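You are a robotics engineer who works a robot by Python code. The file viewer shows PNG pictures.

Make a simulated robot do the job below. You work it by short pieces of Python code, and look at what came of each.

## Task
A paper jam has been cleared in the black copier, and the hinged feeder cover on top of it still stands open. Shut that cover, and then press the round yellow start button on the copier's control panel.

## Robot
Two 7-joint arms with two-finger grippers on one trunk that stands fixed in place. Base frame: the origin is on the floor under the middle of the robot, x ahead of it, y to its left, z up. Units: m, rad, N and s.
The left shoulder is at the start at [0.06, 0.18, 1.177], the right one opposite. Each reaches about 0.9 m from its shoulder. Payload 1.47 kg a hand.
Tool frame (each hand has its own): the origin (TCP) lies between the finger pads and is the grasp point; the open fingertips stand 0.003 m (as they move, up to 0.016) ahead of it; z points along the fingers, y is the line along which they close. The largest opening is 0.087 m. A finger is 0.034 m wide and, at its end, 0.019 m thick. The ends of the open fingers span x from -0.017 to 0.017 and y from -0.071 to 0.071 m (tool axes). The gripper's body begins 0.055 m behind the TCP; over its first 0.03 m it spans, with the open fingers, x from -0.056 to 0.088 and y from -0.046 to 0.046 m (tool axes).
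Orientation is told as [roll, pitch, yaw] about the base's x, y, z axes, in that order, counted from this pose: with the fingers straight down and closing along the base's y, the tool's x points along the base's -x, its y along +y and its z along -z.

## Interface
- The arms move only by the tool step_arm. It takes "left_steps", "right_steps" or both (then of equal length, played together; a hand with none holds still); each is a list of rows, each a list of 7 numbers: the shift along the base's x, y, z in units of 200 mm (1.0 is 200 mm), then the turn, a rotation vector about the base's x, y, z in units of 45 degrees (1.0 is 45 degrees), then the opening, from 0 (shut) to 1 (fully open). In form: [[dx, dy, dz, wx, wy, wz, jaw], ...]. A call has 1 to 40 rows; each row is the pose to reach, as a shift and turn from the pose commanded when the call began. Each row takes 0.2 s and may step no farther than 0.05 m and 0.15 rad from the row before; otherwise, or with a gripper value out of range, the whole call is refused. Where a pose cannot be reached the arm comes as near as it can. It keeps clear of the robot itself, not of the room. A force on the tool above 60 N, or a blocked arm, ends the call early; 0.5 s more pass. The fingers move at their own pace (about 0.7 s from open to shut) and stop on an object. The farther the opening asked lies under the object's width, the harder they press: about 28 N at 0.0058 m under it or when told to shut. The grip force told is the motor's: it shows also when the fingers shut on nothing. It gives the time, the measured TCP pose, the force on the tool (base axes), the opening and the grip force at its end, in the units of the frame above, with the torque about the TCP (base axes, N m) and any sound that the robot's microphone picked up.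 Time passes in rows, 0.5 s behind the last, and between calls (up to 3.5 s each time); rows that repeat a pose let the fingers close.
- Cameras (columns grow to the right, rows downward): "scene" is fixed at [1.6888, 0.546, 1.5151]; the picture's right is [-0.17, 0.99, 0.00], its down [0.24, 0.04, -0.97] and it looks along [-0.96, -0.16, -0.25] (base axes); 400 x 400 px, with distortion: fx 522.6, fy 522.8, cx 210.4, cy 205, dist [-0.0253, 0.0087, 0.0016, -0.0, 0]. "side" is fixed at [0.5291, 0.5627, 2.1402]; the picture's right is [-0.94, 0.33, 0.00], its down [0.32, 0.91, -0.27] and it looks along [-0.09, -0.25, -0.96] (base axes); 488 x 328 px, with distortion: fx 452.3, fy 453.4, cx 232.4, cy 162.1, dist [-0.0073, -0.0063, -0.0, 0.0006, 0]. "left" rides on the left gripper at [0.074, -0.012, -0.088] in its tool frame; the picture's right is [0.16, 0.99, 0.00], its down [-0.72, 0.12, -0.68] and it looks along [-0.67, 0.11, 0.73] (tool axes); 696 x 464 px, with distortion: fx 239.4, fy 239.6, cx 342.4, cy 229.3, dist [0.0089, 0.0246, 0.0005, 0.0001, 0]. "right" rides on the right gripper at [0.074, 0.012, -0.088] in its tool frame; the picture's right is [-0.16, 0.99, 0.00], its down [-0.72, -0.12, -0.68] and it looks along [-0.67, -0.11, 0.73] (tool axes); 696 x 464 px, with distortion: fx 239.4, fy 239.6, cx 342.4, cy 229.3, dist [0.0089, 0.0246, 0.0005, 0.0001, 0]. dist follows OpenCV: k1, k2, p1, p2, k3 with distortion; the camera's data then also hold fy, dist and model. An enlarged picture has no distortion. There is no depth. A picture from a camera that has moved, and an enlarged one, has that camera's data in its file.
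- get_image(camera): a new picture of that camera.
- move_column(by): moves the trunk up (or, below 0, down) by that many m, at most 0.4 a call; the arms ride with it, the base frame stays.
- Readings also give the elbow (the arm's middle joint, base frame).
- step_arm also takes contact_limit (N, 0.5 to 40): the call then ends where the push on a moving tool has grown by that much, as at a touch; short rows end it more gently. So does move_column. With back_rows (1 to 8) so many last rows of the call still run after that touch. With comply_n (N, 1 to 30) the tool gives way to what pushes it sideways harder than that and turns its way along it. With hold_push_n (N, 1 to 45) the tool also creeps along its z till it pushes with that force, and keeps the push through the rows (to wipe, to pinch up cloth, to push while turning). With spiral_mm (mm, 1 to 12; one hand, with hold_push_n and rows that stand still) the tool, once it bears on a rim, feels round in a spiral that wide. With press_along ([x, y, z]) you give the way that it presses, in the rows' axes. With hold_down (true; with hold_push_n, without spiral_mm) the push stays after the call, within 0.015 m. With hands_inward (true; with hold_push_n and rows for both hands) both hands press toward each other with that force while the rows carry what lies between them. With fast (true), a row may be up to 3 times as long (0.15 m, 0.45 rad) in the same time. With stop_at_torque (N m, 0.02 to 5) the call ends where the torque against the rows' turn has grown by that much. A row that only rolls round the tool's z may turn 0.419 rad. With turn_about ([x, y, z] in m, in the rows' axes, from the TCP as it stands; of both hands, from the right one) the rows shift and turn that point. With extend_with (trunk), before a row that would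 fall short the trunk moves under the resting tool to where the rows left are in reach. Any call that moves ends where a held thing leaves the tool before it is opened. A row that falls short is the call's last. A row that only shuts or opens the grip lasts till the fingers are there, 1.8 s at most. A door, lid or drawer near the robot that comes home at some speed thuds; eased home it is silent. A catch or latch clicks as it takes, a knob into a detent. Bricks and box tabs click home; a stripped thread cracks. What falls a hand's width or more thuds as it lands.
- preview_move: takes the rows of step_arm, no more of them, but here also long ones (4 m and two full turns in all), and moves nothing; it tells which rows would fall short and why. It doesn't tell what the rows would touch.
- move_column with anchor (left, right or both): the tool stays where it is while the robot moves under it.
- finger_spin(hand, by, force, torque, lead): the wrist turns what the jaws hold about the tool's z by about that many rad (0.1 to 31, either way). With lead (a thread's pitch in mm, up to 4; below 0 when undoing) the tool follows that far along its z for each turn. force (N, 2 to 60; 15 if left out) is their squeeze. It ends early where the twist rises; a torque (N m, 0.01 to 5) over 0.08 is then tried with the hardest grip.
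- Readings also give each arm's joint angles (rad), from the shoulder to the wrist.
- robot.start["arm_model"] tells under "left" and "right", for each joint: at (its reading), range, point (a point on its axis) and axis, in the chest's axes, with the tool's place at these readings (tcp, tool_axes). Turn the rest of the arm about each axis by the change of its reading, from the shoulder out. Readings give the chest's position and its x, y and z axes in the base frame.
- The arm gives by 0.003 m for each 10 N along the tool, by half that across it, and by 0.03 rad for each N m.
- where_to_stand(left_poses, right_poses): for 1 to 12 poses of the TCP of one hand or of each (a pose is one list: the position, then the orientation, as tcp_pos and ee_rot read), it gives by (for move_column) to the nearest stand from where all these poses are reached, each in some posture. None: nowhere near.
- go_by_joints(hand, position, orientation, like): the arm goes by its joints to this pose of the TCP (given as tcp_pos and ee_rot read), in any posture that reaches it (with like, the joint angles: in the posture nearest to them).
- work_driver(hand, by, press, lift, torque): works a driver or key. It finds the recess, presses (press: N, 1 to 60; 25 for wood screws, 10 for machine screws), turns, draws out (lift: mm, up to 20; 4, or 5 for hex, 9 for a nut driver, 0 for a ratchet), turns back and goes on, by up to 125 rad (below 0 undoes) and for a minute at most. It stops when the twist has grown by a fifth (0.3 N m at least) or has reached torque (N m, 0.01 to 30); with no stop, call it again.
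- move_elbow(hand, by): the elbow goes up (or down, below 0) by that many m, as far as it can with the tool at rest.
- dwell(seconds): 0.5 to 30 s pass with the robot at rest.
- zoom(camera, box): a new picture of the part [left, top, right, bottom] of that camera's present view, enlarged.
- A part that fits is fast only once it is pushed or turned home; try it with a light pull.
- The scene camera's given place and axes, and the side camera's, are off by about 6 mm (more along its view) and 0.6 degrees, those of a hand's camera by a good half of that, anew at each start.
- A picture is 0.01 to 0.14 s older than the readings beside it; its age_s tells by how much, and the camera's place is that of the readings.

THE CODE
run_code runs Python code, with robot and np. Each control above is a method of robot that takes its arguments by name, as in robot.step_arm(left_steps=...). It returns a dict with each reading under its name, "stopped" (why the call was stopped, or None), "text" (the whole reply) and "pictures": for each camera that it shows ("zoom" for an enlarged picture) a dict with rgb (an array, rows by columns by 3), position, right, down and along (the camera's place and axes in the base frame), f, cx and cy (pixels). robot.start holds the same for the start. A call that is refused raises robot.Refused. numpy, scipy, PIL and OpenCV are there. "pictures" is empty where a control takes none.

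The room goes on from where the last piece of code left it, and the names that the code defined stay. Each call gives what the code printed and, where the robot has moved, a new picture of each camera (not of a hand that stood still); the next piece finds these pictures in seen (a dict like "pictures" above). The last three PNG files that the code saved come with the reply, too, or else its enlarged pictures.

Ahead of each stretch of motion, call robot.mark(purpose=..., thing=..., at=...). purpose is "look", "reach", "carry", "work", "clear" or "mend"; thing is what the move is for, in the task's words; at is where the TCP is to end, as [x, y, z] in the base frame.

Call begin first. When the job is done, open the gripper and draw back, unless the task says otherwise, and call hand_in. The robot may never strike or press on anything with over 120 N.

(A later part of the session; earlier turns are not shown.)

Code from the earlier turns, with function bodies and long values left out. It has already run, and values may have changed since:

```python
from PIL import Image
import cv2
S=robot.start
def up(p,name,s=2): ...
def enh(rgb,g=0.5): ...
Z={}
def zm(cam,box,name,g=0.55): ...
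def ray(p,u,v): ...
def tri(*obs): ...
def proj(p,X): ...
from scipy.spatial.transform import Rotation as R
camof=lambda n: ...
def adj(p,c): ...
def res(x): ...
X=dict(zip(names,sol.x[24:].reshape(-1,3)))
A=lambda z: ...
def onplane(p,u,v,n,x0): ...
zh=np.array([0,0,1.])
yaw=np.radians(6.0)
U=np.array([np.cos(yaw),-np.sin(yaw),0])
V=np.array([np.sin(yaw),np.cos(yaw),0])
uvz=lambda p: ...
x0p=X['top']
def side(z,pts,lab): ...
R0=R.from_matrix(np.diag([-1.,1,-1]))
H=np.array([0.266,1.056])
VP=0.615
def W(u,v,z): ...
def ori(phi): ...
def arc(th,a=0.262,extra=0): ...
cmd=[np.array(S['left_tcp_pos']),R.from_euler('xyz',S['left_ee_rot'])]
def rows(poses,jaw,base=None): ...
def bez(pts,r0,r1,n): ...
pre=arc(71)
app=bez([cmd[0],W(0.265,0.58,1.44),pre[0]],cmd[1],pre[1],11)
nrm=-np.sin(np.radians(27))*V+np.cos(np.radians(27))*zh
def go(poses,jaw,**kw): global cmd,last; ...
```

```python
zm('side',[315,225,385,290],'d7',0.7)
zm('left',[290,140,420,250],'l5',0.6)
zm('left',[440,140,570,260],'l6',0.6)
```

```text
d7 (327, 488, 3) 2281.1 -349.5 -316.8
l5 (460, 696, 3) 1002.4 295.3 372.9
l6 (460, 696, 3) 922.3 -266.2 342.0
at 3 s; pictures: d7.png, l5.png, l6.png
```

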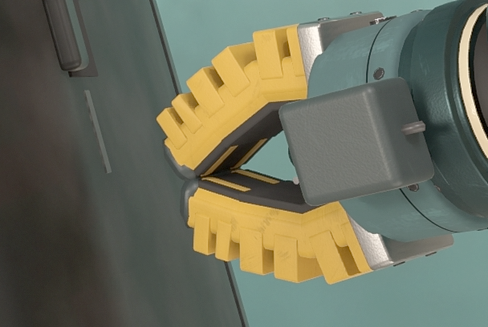

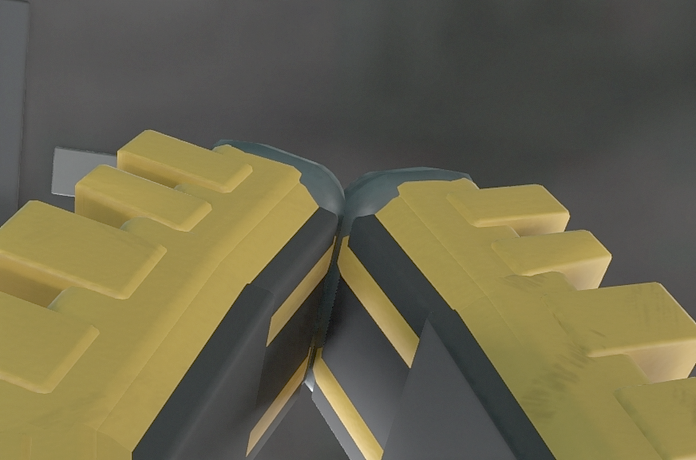

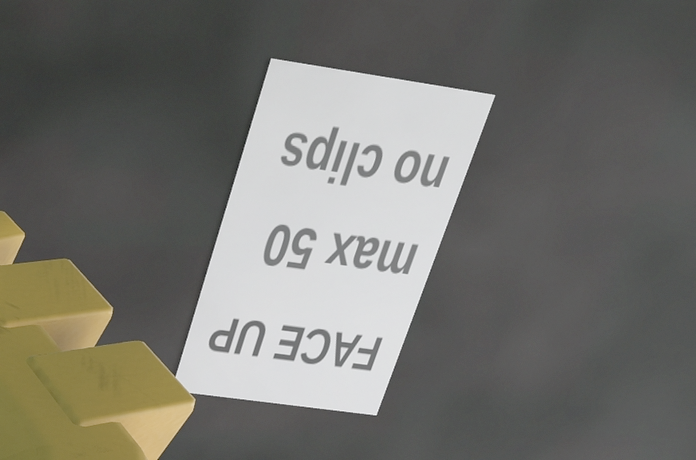

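```python
for o in [(('l6',271,59),('l1',539,277)),(('l6',495,95),('l1',580,289)),(('l6',377,414),('l1',600,355))]:
    p,e=tri(*[(A(z),u,v) for z,u,v in o]);q=uvz(p);d=q[[0,2]]-H;t=np.radians(65)
    print(q,e,'a,b',d@[np.cos(t),np.sin(t)],d@[-np.sin(t),np.cos(t)])
Rt=R.from_euler('xyz',last['left_ee_rot'])*R0;T=np.array(last['left_tcp_pos'])
print('TCP in d7',proj(A('d7'),T),'l5',proj(Z['l5'],T))
for o in [(('l5',343,238),('d7',201,178)),(('l5',400,184),('d7',189,200)),(('l5',301,172),('d7',178,158)),(('l5',427,310),('d7',281,205))]:
    p,e=tri(*[(A(z),u,v) for z,u,v in o]);print(Rt.inv().apply(p-T),e)
for tz in (0,0.005,0.01,0.016):
    print(tz,[proj(A('d7'),T+Rt.apply([x,0.008,tz])).round() for x in(-0.017,-0.008,0)],[proj(Z['l5'],T+Rt.apply([x,0.008,tz])).round() for x in(0.017,0.008,0)])
```

```text
[0.285  0.6994 1.2805] [0.0004, 0.0004] a,b 0.21147317875525967 0.07768818700794132
[0.2853 0.7405 1.2802] [0.0005, 0.0005] a,b 0.2113369891969424 0.07730116362069653
[0.3111 0.7413 1.3325] [0.0008, 0.0008] a,b 0.26962061301930323 0.07597507350128345
TCP in d7 [224.6063 164.807 ] l5 [302.9306 333.4051]
[0.0028 0.0034 0.0135] [0.0008, 0.0008]
[0.0055 0.0102 0.0232] [0.0013, 0.0013]
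[ 0.0054 -0.0036  0.0229] [0.0023, 0.0023]
[ 0.0109  0.0139 -0.009 ] [0.0034, 0.0034]
0 [array([201., 195.]), array([217., 191.]), array([231., 188.])] [array([405., 220.]), array([386., 288.]), array([371., 342.])]
0.005 [array([190., 198.]), array([206., 194.]), array([220., 190.])] [array([402., 194.]), array([383., 261.]), array([369., 314.])]
0.01 [array([178., 200.]), array([194., 196.]), array([209., 193.])] [array([398., 169.]), array([381., 235.]), array([367., 288.])]
0.016 [array([165., 203.]), array([181., 199.]), array([195., 196.])] [array([394., 142.]), array([378., 207.]), array([364., 259.])]
at 3 s; pictures: none, as the robot has not moved
```

```python
n=26;s=np.arange(1,n+1)/n;s=s*s*(3-2*s)
ps=[arc(71+(8-71)*k) for k in s]
robot.mark(purpose='work',thing='feeder cover',at=[float(x) for x in arc(0)[0]])
go(ps,0)
```

```text
time: 8.3
left_tcp_pos: [0.574, 0.5552, 1.1795]
left_ee_rot: [0.001, -0.075, -0.106]
left_force: [0.8, -0.4, -0.6]
left_wrist_torque: [0.01, 0.02, -0.01]
left_width: 0.0
left_finger_force: 18.4
left_joint angles: [0.431, 0.621, -0.183, 0.955, -0.143, 1.325, -0.67]
left_elbow: [0.2745, 0.3776, 1.3949]
left joints allow a turn about the tool's z of: [2.443, -4.014]
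trunk travel left (down, up): [-0.176, 0.054]
chest position: [0.0301, -0.0015, 1.1772]
heard: thud
aim [0.5747 0.558  1.1793] [ 0.     -0.0752 -0.1047] uvz [0.5128 0.6122 1.1795]
at 8 s; pictures: scene, left, side
```

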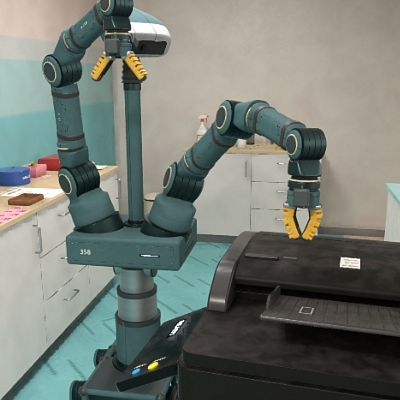

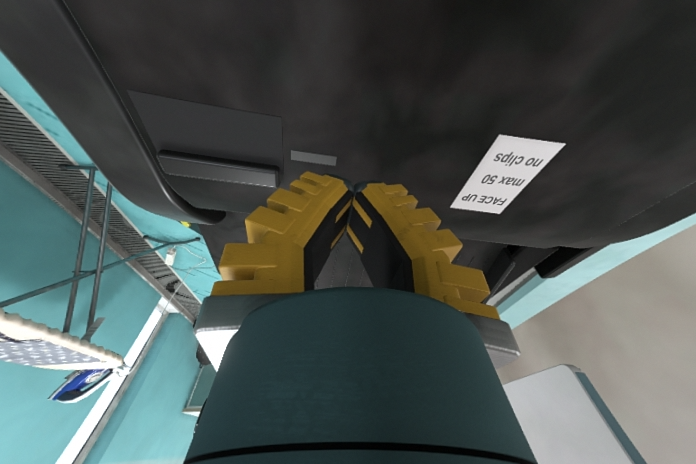

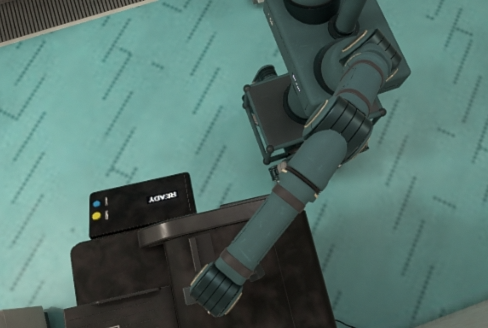

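```python
zm('scene',[205,190,385,330],'s8',0.55)
zm('left',[440,120,580,230],'l8',0.6)
zm('scene',[315,230,385,300],'s9',0.6)
```

```text
s8 (400, 400, 3) 1157.7 11.8 78.0
l8 (460, 696, 3) 1007.4 -341.7 456.6
s9 (400, 400, 3) 2969.6 -595.0 -141.1
at 8 s; pictures: s8.png, l8.png, s9.png
```

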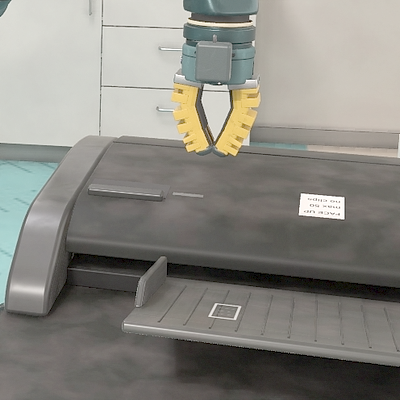

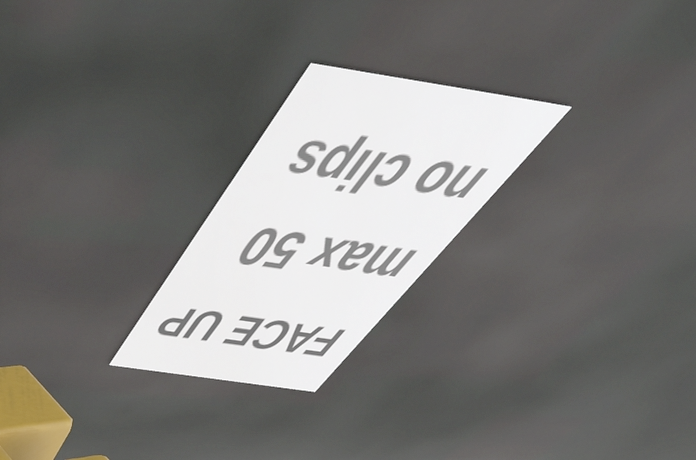

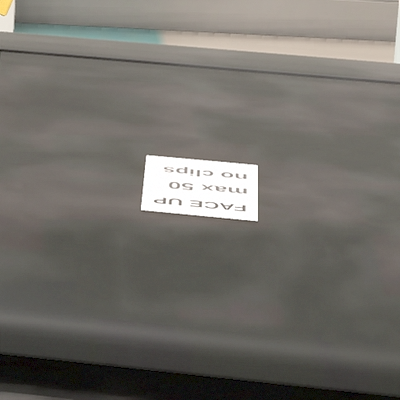

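```python
for o in [(('l8',311,63),('s9',146,155)),(('l8',572,106),('s9',258,165)),(('l8',315,391),('s9',258,221)),(('l8',109,364),('s9',141,210))]:
    p,e=tri(*[(A(z),u,v) for z,u,v in o]);print(uvz(p),e)
side('s8',[(66,250),(66,238)],'tip corner')
zm('scene',[205,225,285,305],'s10',0.55)
zm('side',[85,165,205,245],'d10',0.8)
zm('left',[80,60,260,240],'l10',0.55)
```

```text
[0.487  0.7032 1.1224] [0.0013, 0.0013]
[0.487  0.7454 1.1224] [0.0014, 0.0014]
[0.5469 0.7455 1.1214] [0.0015, 0.0015]
[0.5467 0.7034 1.1214] [0.0015, 0.0015]
tip corner
   s8 (66, 250) [0.5936 0.4885 1.0797]
   s8 (66, 238) [0.5945 0.4885 1.0925]
s10 (400, 400, 3) 2610.3 26.9 -99.7
d10 (327, 488, 3) 1834.7 599.0 -10.3
l10 (460, 696, 3) 619.7 779.6 432.1
at 8 s; pictures: s10.png, d10.png, l10.png
```

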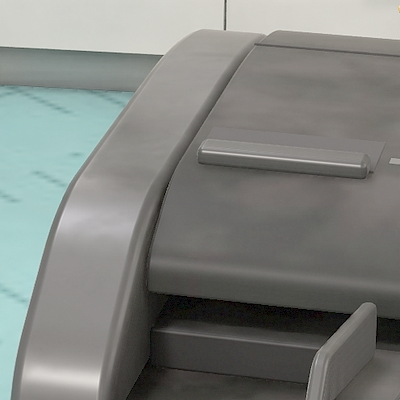

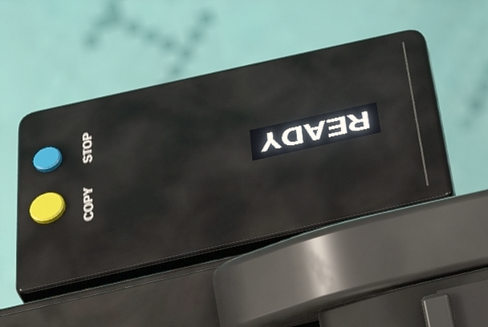

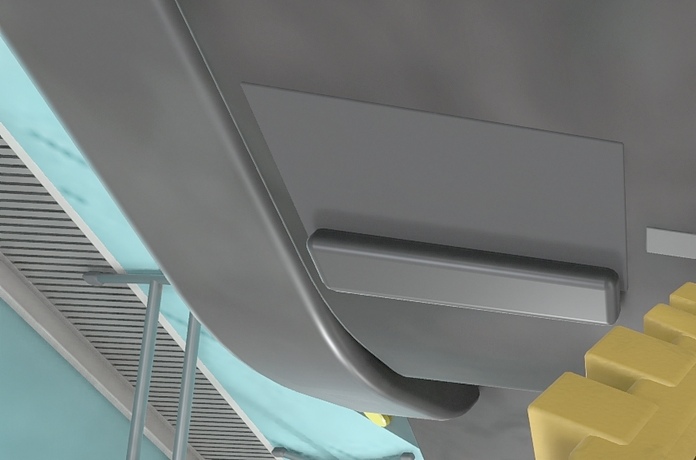

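```python
Rt=R.from_euler('xyz',last['left_ee_rot'])*R0;T=np.array(last['left_tcp_pos'])
def tipzoom(cam,name,hw):
    p0=robot.get_image(camera=cam)['pictures'][cam];c=proj(p0,T+Rt.apply([0,0,0.01]))
    zm(cam,[int(c[0]-hw),int(c[1]-hw),int(c[0]+hw),int(c[1]+hw)],name,0.6)
    im=cv2.resize(enh(Z[name]['rgb'],0.6),None,fx=2,fy=2,interpolation=cv2.INTER_CUBIC)
    for tz,col in((0,(255,0,0)),(0.016,(0,255,0))):
        q=np.array([proj(A(name),T+Rt.apply([x,y,tz]))*2 for x,y in[(.017,.019),(.017,-.019),(-.017,-.019),(-.017,.019)]])
        cv2.polylines(im,[q.round().astype(np.int32)],True,col,1)
        cv2.circle(im,tuple(int(v) for v in proj(A(name),T+Rt.apply([0,0,tz]))*2),3,col,-1)
    Image.fromarray(im).save(name+'.png')
tipzoom('scene','s11',30);tipzoom('right','r11',35)
```

```text
s11 (400, 400, 3) 3477.9 -390.4 7.0
r11 (460, 696, 3) 1620.7 -1410.9 570.6
at 8 s; pictures: s11.png, r11.png
```

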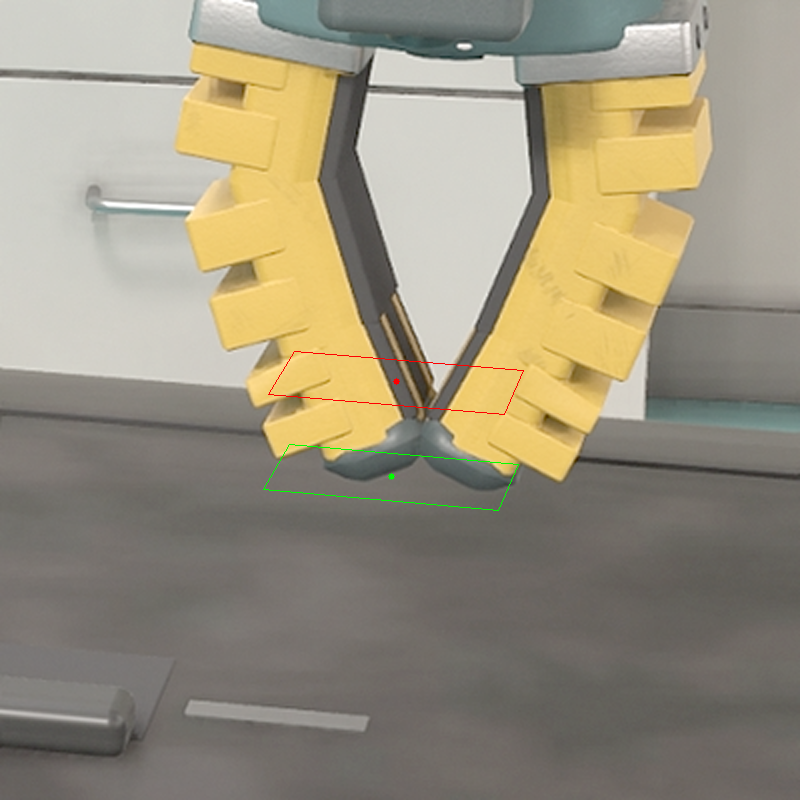

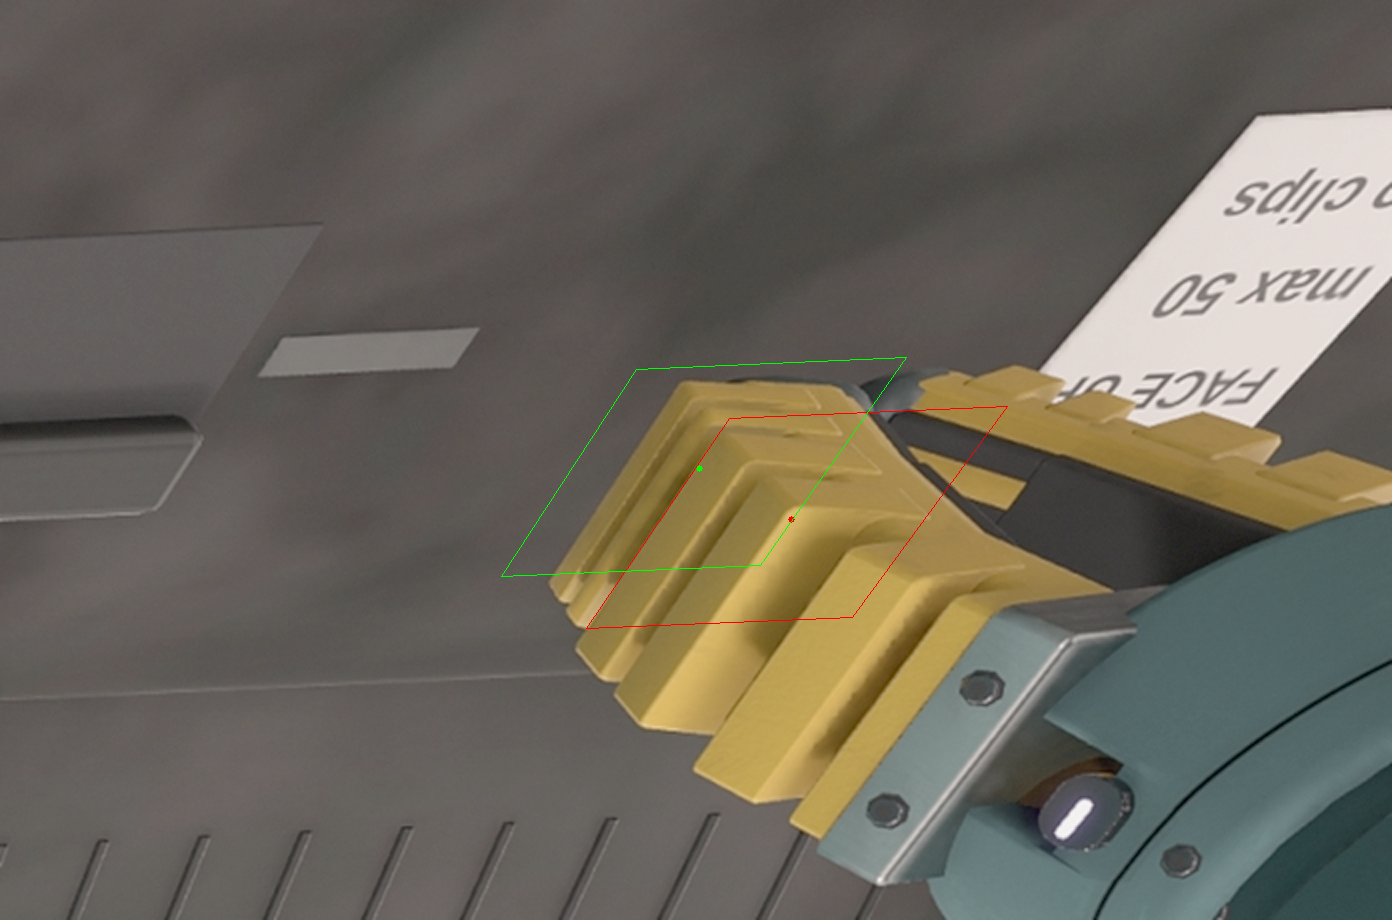

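```python
rb=R.from_rotvec(U*np.radians(33))*ori(29)
ctip=np.array([0.016,-0.010,0.012])
B=X['yellow'].copy()
def bpose(h):return B+nrm*h-(rb*R0).apply(ctip),rb
pb=bpose(0.035);print(pb[0],uvz(pb[0]))
path=bez([cmd[0],W(0.58,0.46,1.23),pb[0]+nrm*0.14-0.03*U,pb[0]],cmd[1],rb,18)
prev=cmd[0]
for p,r in path:
    pts=[p+(r*R0).apply(q) for q in [(0.017,.023,.016),(0.017,-.023,.016),(0.1,.046,-.06),(0.1,-.046,-.06)]]
    print(uvz(p),round(np.linalg.norm(p-prev),3),[uvz(q)[1:].round(2) for q in pts]);prev=p
print(robot.preview_move(left_steps=rows(path+[bpose(0.01),bpose(-0.01)],0))['text'])
```

```text
[0.8179 0.2686 1.0182] [0.7853 0.3526 1.0182]
[0.5151 0.6109 1.1807] 0.005 [array([0.63, 1.16]), array([0.59, 1.16]), array([0.66, 1.23]), array([0.56, 1.23])]
[0.5205 0.599  1.1841] 0.013 [array([0.62, 1.17]), array([0.58, 1.17]), array([0.64, 1.24]), array([0.55, 1.23])]
[0.5298 0.5804 1.1884] 0.021 [array([0.6 , 1.17]), array([0.56, 1.17]), array([0.63, 1.24]), array([0.53, 1.24])]
[0.5432 0.5561 1.1921] 0.028 [array([0.58, 1.18]), array([0.53, 1.17]), array([0.6 , 1.24]), array([0.51, 1.24])]
[0.5609 0.5273 1.194 ] 0.034 [array([0.55, 1.18]), array([0.51, 1.17]), array([0.57, 1.24]), array([0.48, 1.23])]
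[0.5826 0.4956 1.1927] 0.038 [array([0.52, 1.18]), array([0.48, 1.17]), array([0.54, 1.24]), array([0.45, 1.23])]
[0.6077 0.4628 1.1876] 0.042 [array([0.49, 1.17]), array([0.44, 1.16]), array([0.5 , 1.23]), array([0.41, 1.22])]
[0.635  0.4309 1.1781] 0.043 [array([0.46, 1.16]), array([0.41, 1.15]), array([0.47, 1.22]), array([0.38, 1.2 ])]
[0.6631 0.4019 1.1646] 0.043 [array([0.43, 1.15]), array([0.39, 1.14]), array([0.44, 1.21]), array([0.35, 1.18])]
[0.6904 0.3773 1.1473] 0.041 [array([0.41, 1.14]), array([0.36, 1.12]), array([0.42, 1.19]), array([0.33, 1.16])]
[0.7155 0.3585 1.1274] 0.037 [array([0.39, 1.12]), array([0.35, 1.1 ]), array([0.4 , 1.16]), array([0.31, 1.13])]
[0.7371 0.3461 1.1059] 0.033 [array([0.38, 1.1 ]), array([0.33, 1.08]), array([0.38, 1.14]), array([0.3, 1.1])]
[0.7546 0.34   1.0841] 0.029 [array([0.37, 1.08]), array([0.33, 1.05]), array([0.38, 1.12]), array([0.29, 1.08])]
[0.7675 0.3393 1.0634] 0.024 [array([0.37, 1.06]), array([0.33, 1.03]), array([0.38, 1.1 ]), array([0.3 , 1.05])]
[0.7764 0.3423 1.0453] 0.02 [array([0.37, 1.04]), array([0.33, 1.01]), array([0.38, 1.08]), array([0.3 , 1.03])]
[0.7817 0.3469 1.0309] 0.016 [array([0.38, 1.02]), array([0.34, 1.  ]), array([0.38, 1.06]), array([0.31, 1.01])]
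[0.7845 0.351  1.0215] 0.011 [array([0.38, 1.02]), array([0.34, 0.99]), array([0.39, 1.05]), array([0.31, 1.  ])]
[0.7853 0.3526 1.0182] 0.004 [array([0.38, 1.01]), array([0.35, 0.99]), array([0.39, 1.05]), array([0.31, 1.  ])]
every row is in reach
at 8 s; pictures: scene, side
```

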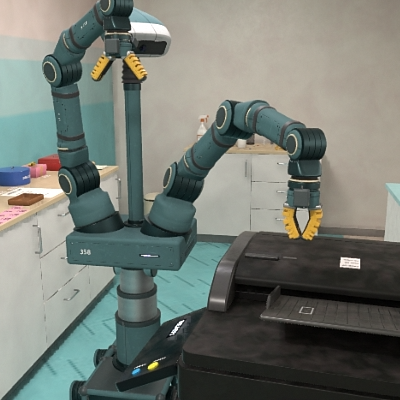

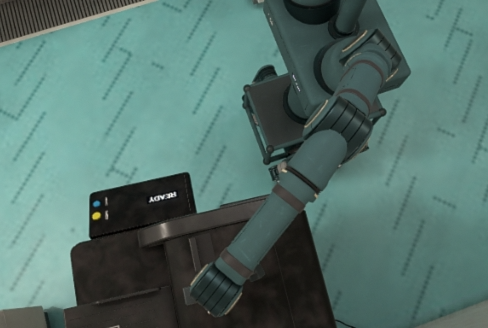

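```python
robot.mark(purpose='reach',thing='yellow start button',at=[float(x) for x in pb[0]])
go(path,0)
zm('scene',[110,320,190,400],'s12',0.7)
zm('left',[270,110,420,240],'l12',0.7)
zm('right',[390,180,470,250],'r12',0.7)
```

```text
time: 12.4
left_tcp_pos: [0.8193, 0.269, 1.0177]
left_ee_rot: [0.639, -0.423, -0.399]
left_force: [0.2, -0.4, 0.7]
left_wrist_torque: [0.02, -0.03, 0.02]
left_width: 0.0
left_finger_force: 18.4
left_joint angles: [-0.18, 1.173, -0.464, 0.958, -0.747, 0.56, 0.302]
left_elbow: [0.4055, 0.172, 1.2934]
left joints allow a turn about the tool's z of: [3.491, -3.491]
trunk travel left (down, up): [-0.176, 0.054]
chest position: [0.0314, -0.0005, 1.1746]
aim [0.8179 0.2686 1.0182] [ 0.6387 -0.4187 -0.3979] uvz [0.7867 0.3532 1.0177]
s12 (400, 400, 3) 2599.2 501.0 -572.0
l12 (460, 696, 3) 849.2 338.8 421.6
r12 (460, 696, 3) 1574.7 -226.2 324.0
at 12 s; pictures: scene, left, side, s12.png, l12.png, r12.png
```

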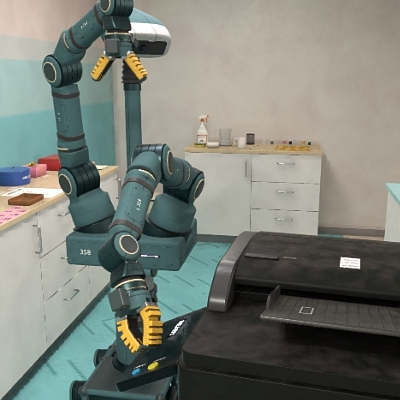

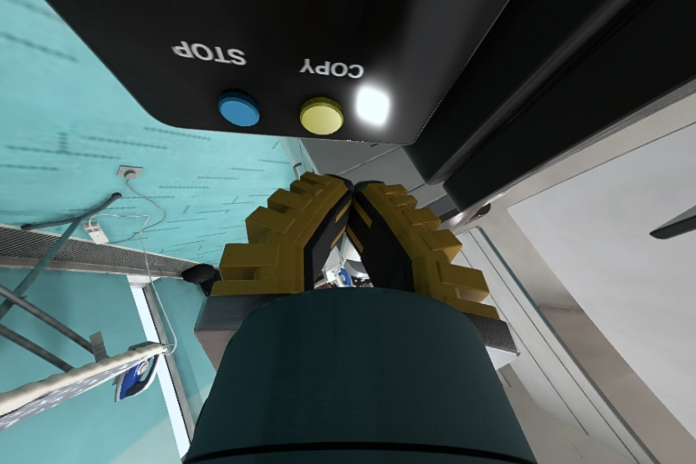

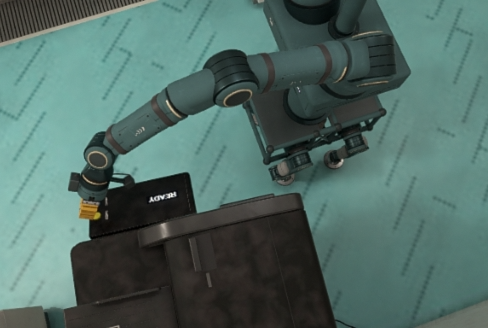

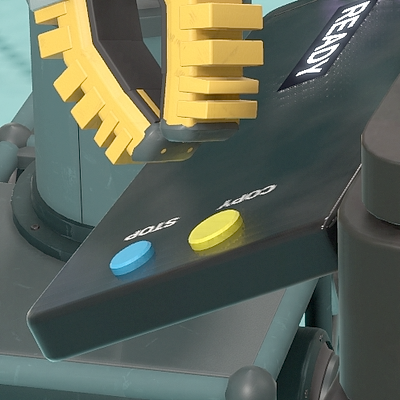

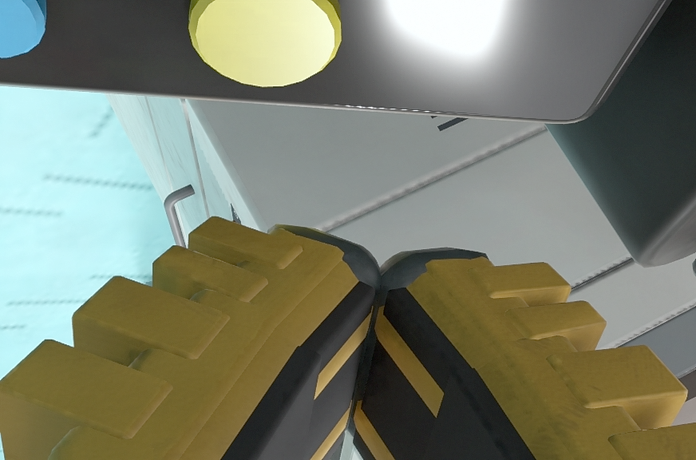

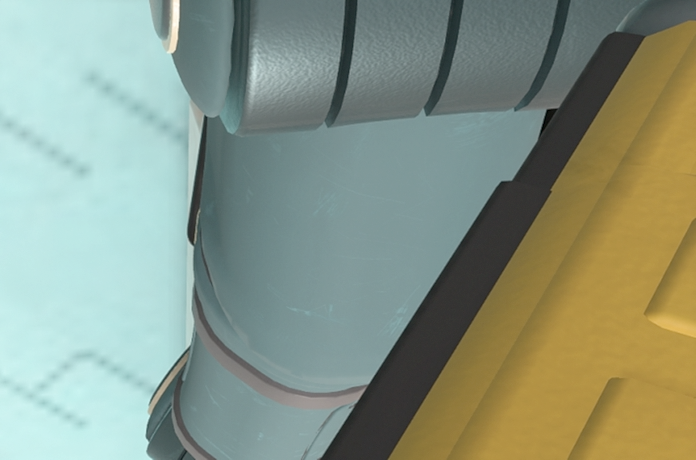

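```python
Rt=R.from_euler('xyz',last['left_ee_rot'])*R0;T=np.array(last['left_tcp_pos'])
zm('left',[210,70,360,160],'l13',0.8)
zm('side',[65,165,145,230],'d13',0.7)
Sd=np.cross(nrm,U)
pf=lambda p:np.array([(p-B)@U,(p-B)@Sd,(p-B)@nrm])
print('button',[ (pf(a),e) for a,e in [tri((A('l12'),265,36),(A('s12'),216,227))]], pf(onplane(A('l12'),265,36,nrm,B)),proj(A('l13'),B),proj(A('l13'),X['blue']))
c=T+Rt.apply(ctip);print('model tip',pf(c),proj(A('l12'),c),proj(A('s12'),c),proj(A('d13'),c))
for a,b in [((214,217),(133,163)),((273,227),(138,161)),((380,275),(165,140)),((543,263),(240,122))]:
    p,e=tri((A('l12'),*a),(A('s12'),*b));print(pf(p),Rt.inv().apply(p-T),e)
zm('scene',[115,330,170,385],'s13',0.7)
```

```text
l13 (460, 696, 3) 1117.8 613.9 759.3
d13 (327, 488, 3) 2281.1 887.5 -14.7
button [(array([0.0045, 0.0006, 0.0023]), [0.0024, 0.0024])] [ 0.0091 -0.0012 -0.    ] [532.7728 191.7475] [143.4192 159.1204]
model tip [0.0014 0.0002 0.0343] [279.3685 206.6062] [175.5733 152.3138] [175.2033 217.4186]
[ 0.0071 -0.0114  0.036 ] [ 0.0097 -0.0214  0.0122] [0.004, 0.004]
[ 0.0101 -0.0048  0.0366] [ 0.0071 -0.0148  0.0137] [0.0059, 0.0059]
[0.011  0.0107 0.0421] [0.0044 0.0012 0.0108] [0.0053, 0.0053]
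[0.0061 0.0367 0.0389] [0.0115 0.0268 0.0136] [0.0014, 0.0014]
s13 (400, 400, 3) 3785.7 692.7 -905.7
at 12 s; pictures: l13.png, d13.png, s13.png
```

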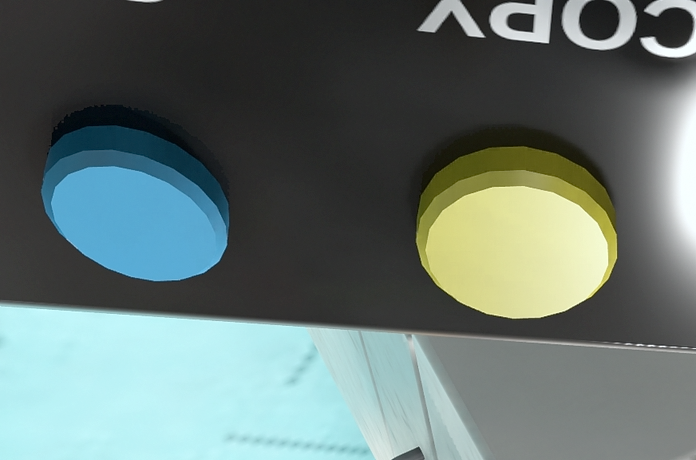

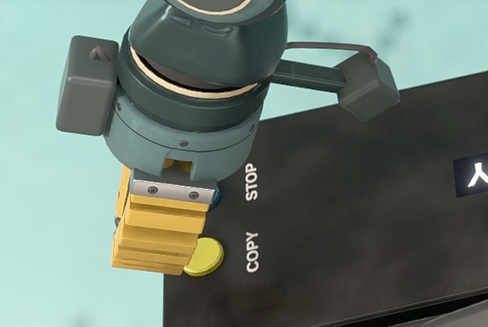

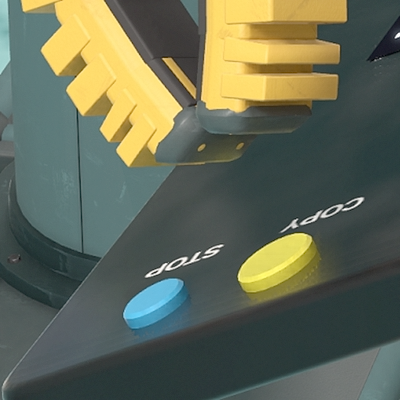

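```python
print(proj(A('d13'),B),[proj(A('d13'),T+Rt.apply([x,0.027,0.010])) for x in(-0.017,0.017)])
for o in [(('d13',181,275),('l12',543,263)),(('d13',181,275),('s13',337,99)),(('d13',112,266),('s13',250,99))]:
    p,e=tri(*[(A(z),u,v) for z,u,v in o]);print('knuckle',pf(p),Rt.inv().apply(p-T),e)
for o in [(('d13',203,255),('l13',517,251)),(('d13',203,255),('s13',277,260))]:
    p,e=tri(*[(A(z),u,v) for z,u,v in o]);print('button',pf(p),e)
```

```text
[199.9401 255.4439] [array([102.7615, 260.4738]), array([174.6526, 269.3331])]
knuckle [-0.001   0.0376  0.0392] [0.0176 0.0277 0.01  ] [0.0033, 0.0033]
knuckle [-0.0021  0.0377  0.0353] [0.0205 0.0274 0.0127] [0.0002, 0.0002]
knuckle [0.027  0.0342 0.0521] [-0.0133  0.0256  0.0121] [0.002, 0.002]
button [-0.0003  0.0002  0.0045] [0.0034, 0.0034]
button [-0.0012 -0.0009 -0.001 ] [0.0001, 0.0001]
at 12 s; pictures: none, as the robot has not moved
```

```python
B=X['yellow']-0.002*U
hs=[0.028,0.02,0.013,0.008,0.005,0.003,0.001,-0.001,-0.003,-0.005,-0.007,-0.009,-0.011,-0.013, -0.003,0.015,0.028]
robot.mark(purpose='work',thing='yellow start button',at=[float(x) for x in bpose(-0.004)[0]])
go([bpose(h) for h in hs],0,contact_limit=8,back_rows=3)
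zm('side',[85,165,205,245],'d14',0.8)
zm('scene',[110,305,200,395],'s14',0.7)
```

```text
time: 16.2
left_tcp_pos: [0.8155, 0.2634, 1.0246]
left_ee_rot: [0.639, -0.423, -0.399]
left_force: [-0.4, 0.0, -0.2]
left_wrist_torque: [0.01, 0.01, 0.03]
left_width: 0.0
left_finger_force: 18.6
left_joint angles: [-0.199, 1.159, -0.475, 0.983, -0.745, 0.559, 0.312]
left_elbow: [0.401, 0.1721, 1.3002]
left joints allow a turn about the tool's z of: [3.491, -3.491]
a touch in row 10; it went on from row 15
trunk travel left (down, up): [-0.175, 0.055]
chest position: [0.0312, -0.0007, 1.1746]
heard: click
aim [0.8162 0.272  1.012 ] [ 0.6387 -0.4187 -0.3979] uvz [0.7835 0.3472 1.0246]
d14 (327, 488, 3) 1834.7 599.0 -10.3
s14 (400, 400, 3) 2313.1 445.6 -442.6
at 16 s; pictures: scene, left, side, d14.png, s14.png
```

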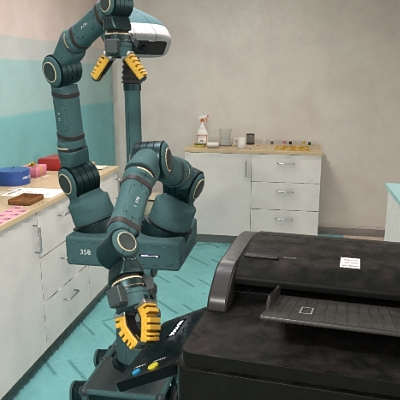

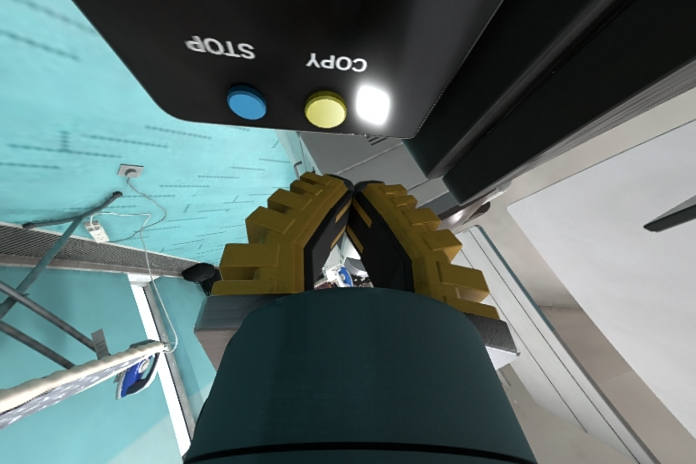

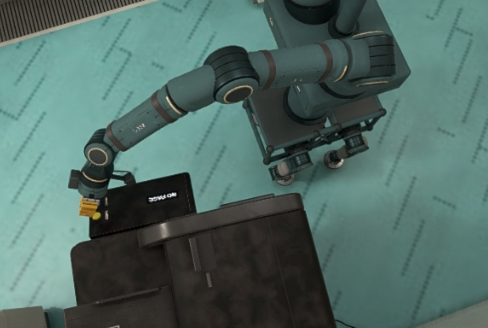

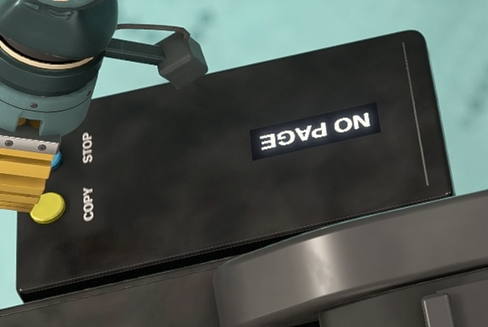

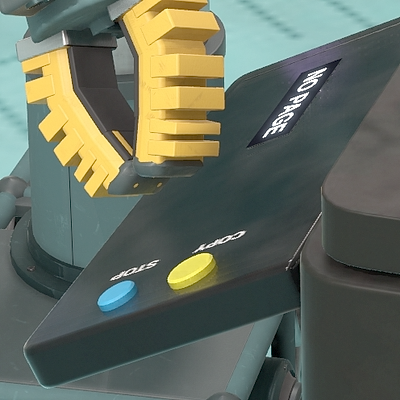

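```python
cmd=[np.array(last['left_tcp_pos']),R.from_euler('xyz',last['left_ee_rot'])]
end=np.array([0.68,0.22,1.17])
path=bez([cmd[0],cmd[0]+nrm*0.08-0.02*U,end],cmd[1],R.from_rotvec(U*np.radians(15))*ori(25),9)
jaw=[min(1,max(0,(i-1)/5)) for i in range(9)]
pv=robot.preview_move(left_steps=rows(path,jaw))['text'];print(pv)
if 'every row' in pv:
    robot.mark(purpose='clear',thing='yellow start button',at=[float(x) for x in end])
    go(path,jaw)
    zm('scene',[100,200,400,400],'s15',0.6)
    zm('scene',[110,305,200,395],'s16',0.7)
```

```text
every row is in reach
time: 18.3
left_tcp_pos: [0.6795, 0.2229, 1.1707]
left_ee_rot: [0.291, -0.42, -0.225]
left_force: [-0.3, -0.8, -1.1]
left_wrist_torque: [0.01, -0.01, 0.0]
left_width: 0.0871
left_finger_force: 0.1
left_joint angles: [-0.325, 0.585, -0.333, 1.52, -0.597, 0.686, 0.234]
left_elbow: [0.2817, 0.2185, 1.4652]
left joints allow a turn about the tool's z of: [3.491, -1.047]
trunk travel left (down, up): [-0.175, 0.055]
chest position: [0.0311, -0.0003, 1.1746]
aim [0.68 0.22 1.17] [ 0.2875 -0.4205 -0.2248] uvz [0.6525 0.2927 1.1707]
s15 (400, 400, 3) 693.6 146.9 117.6
s16 (400, 400, 3) 2313.1 445.6 -442.6
at 18 s; pictures: scene, left, side, s15.png, s16.png
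```

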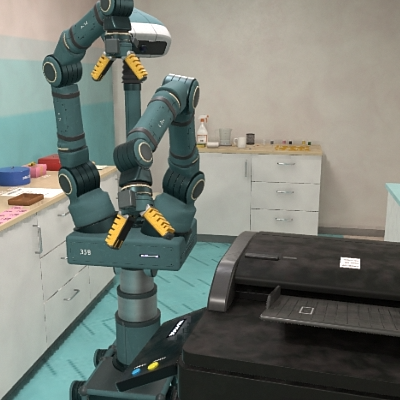

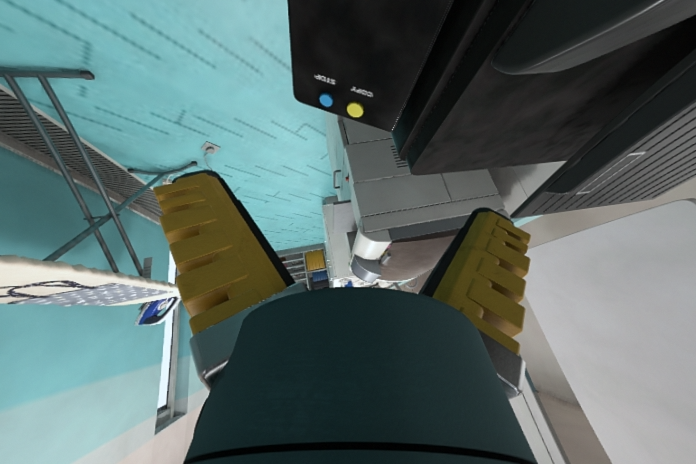

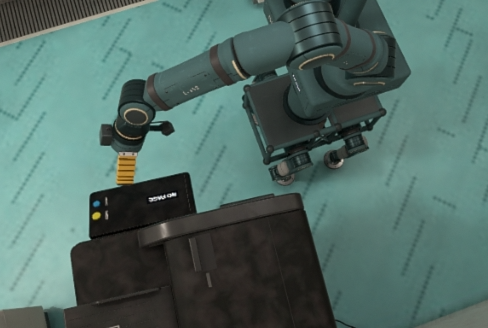

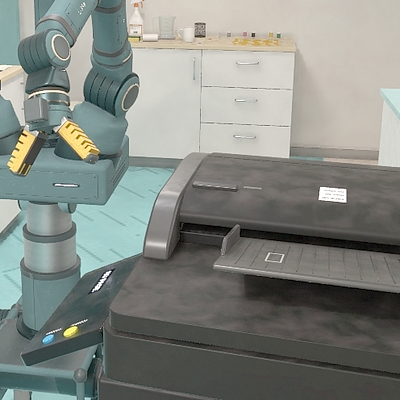

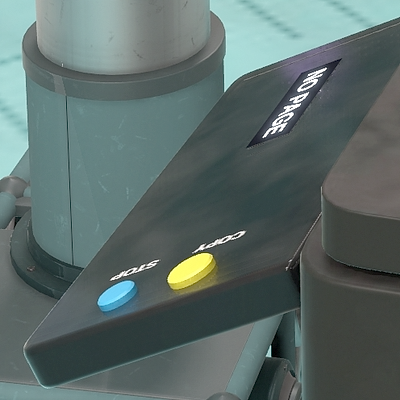

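Request:
hand_in()

```text
Handed in.
```

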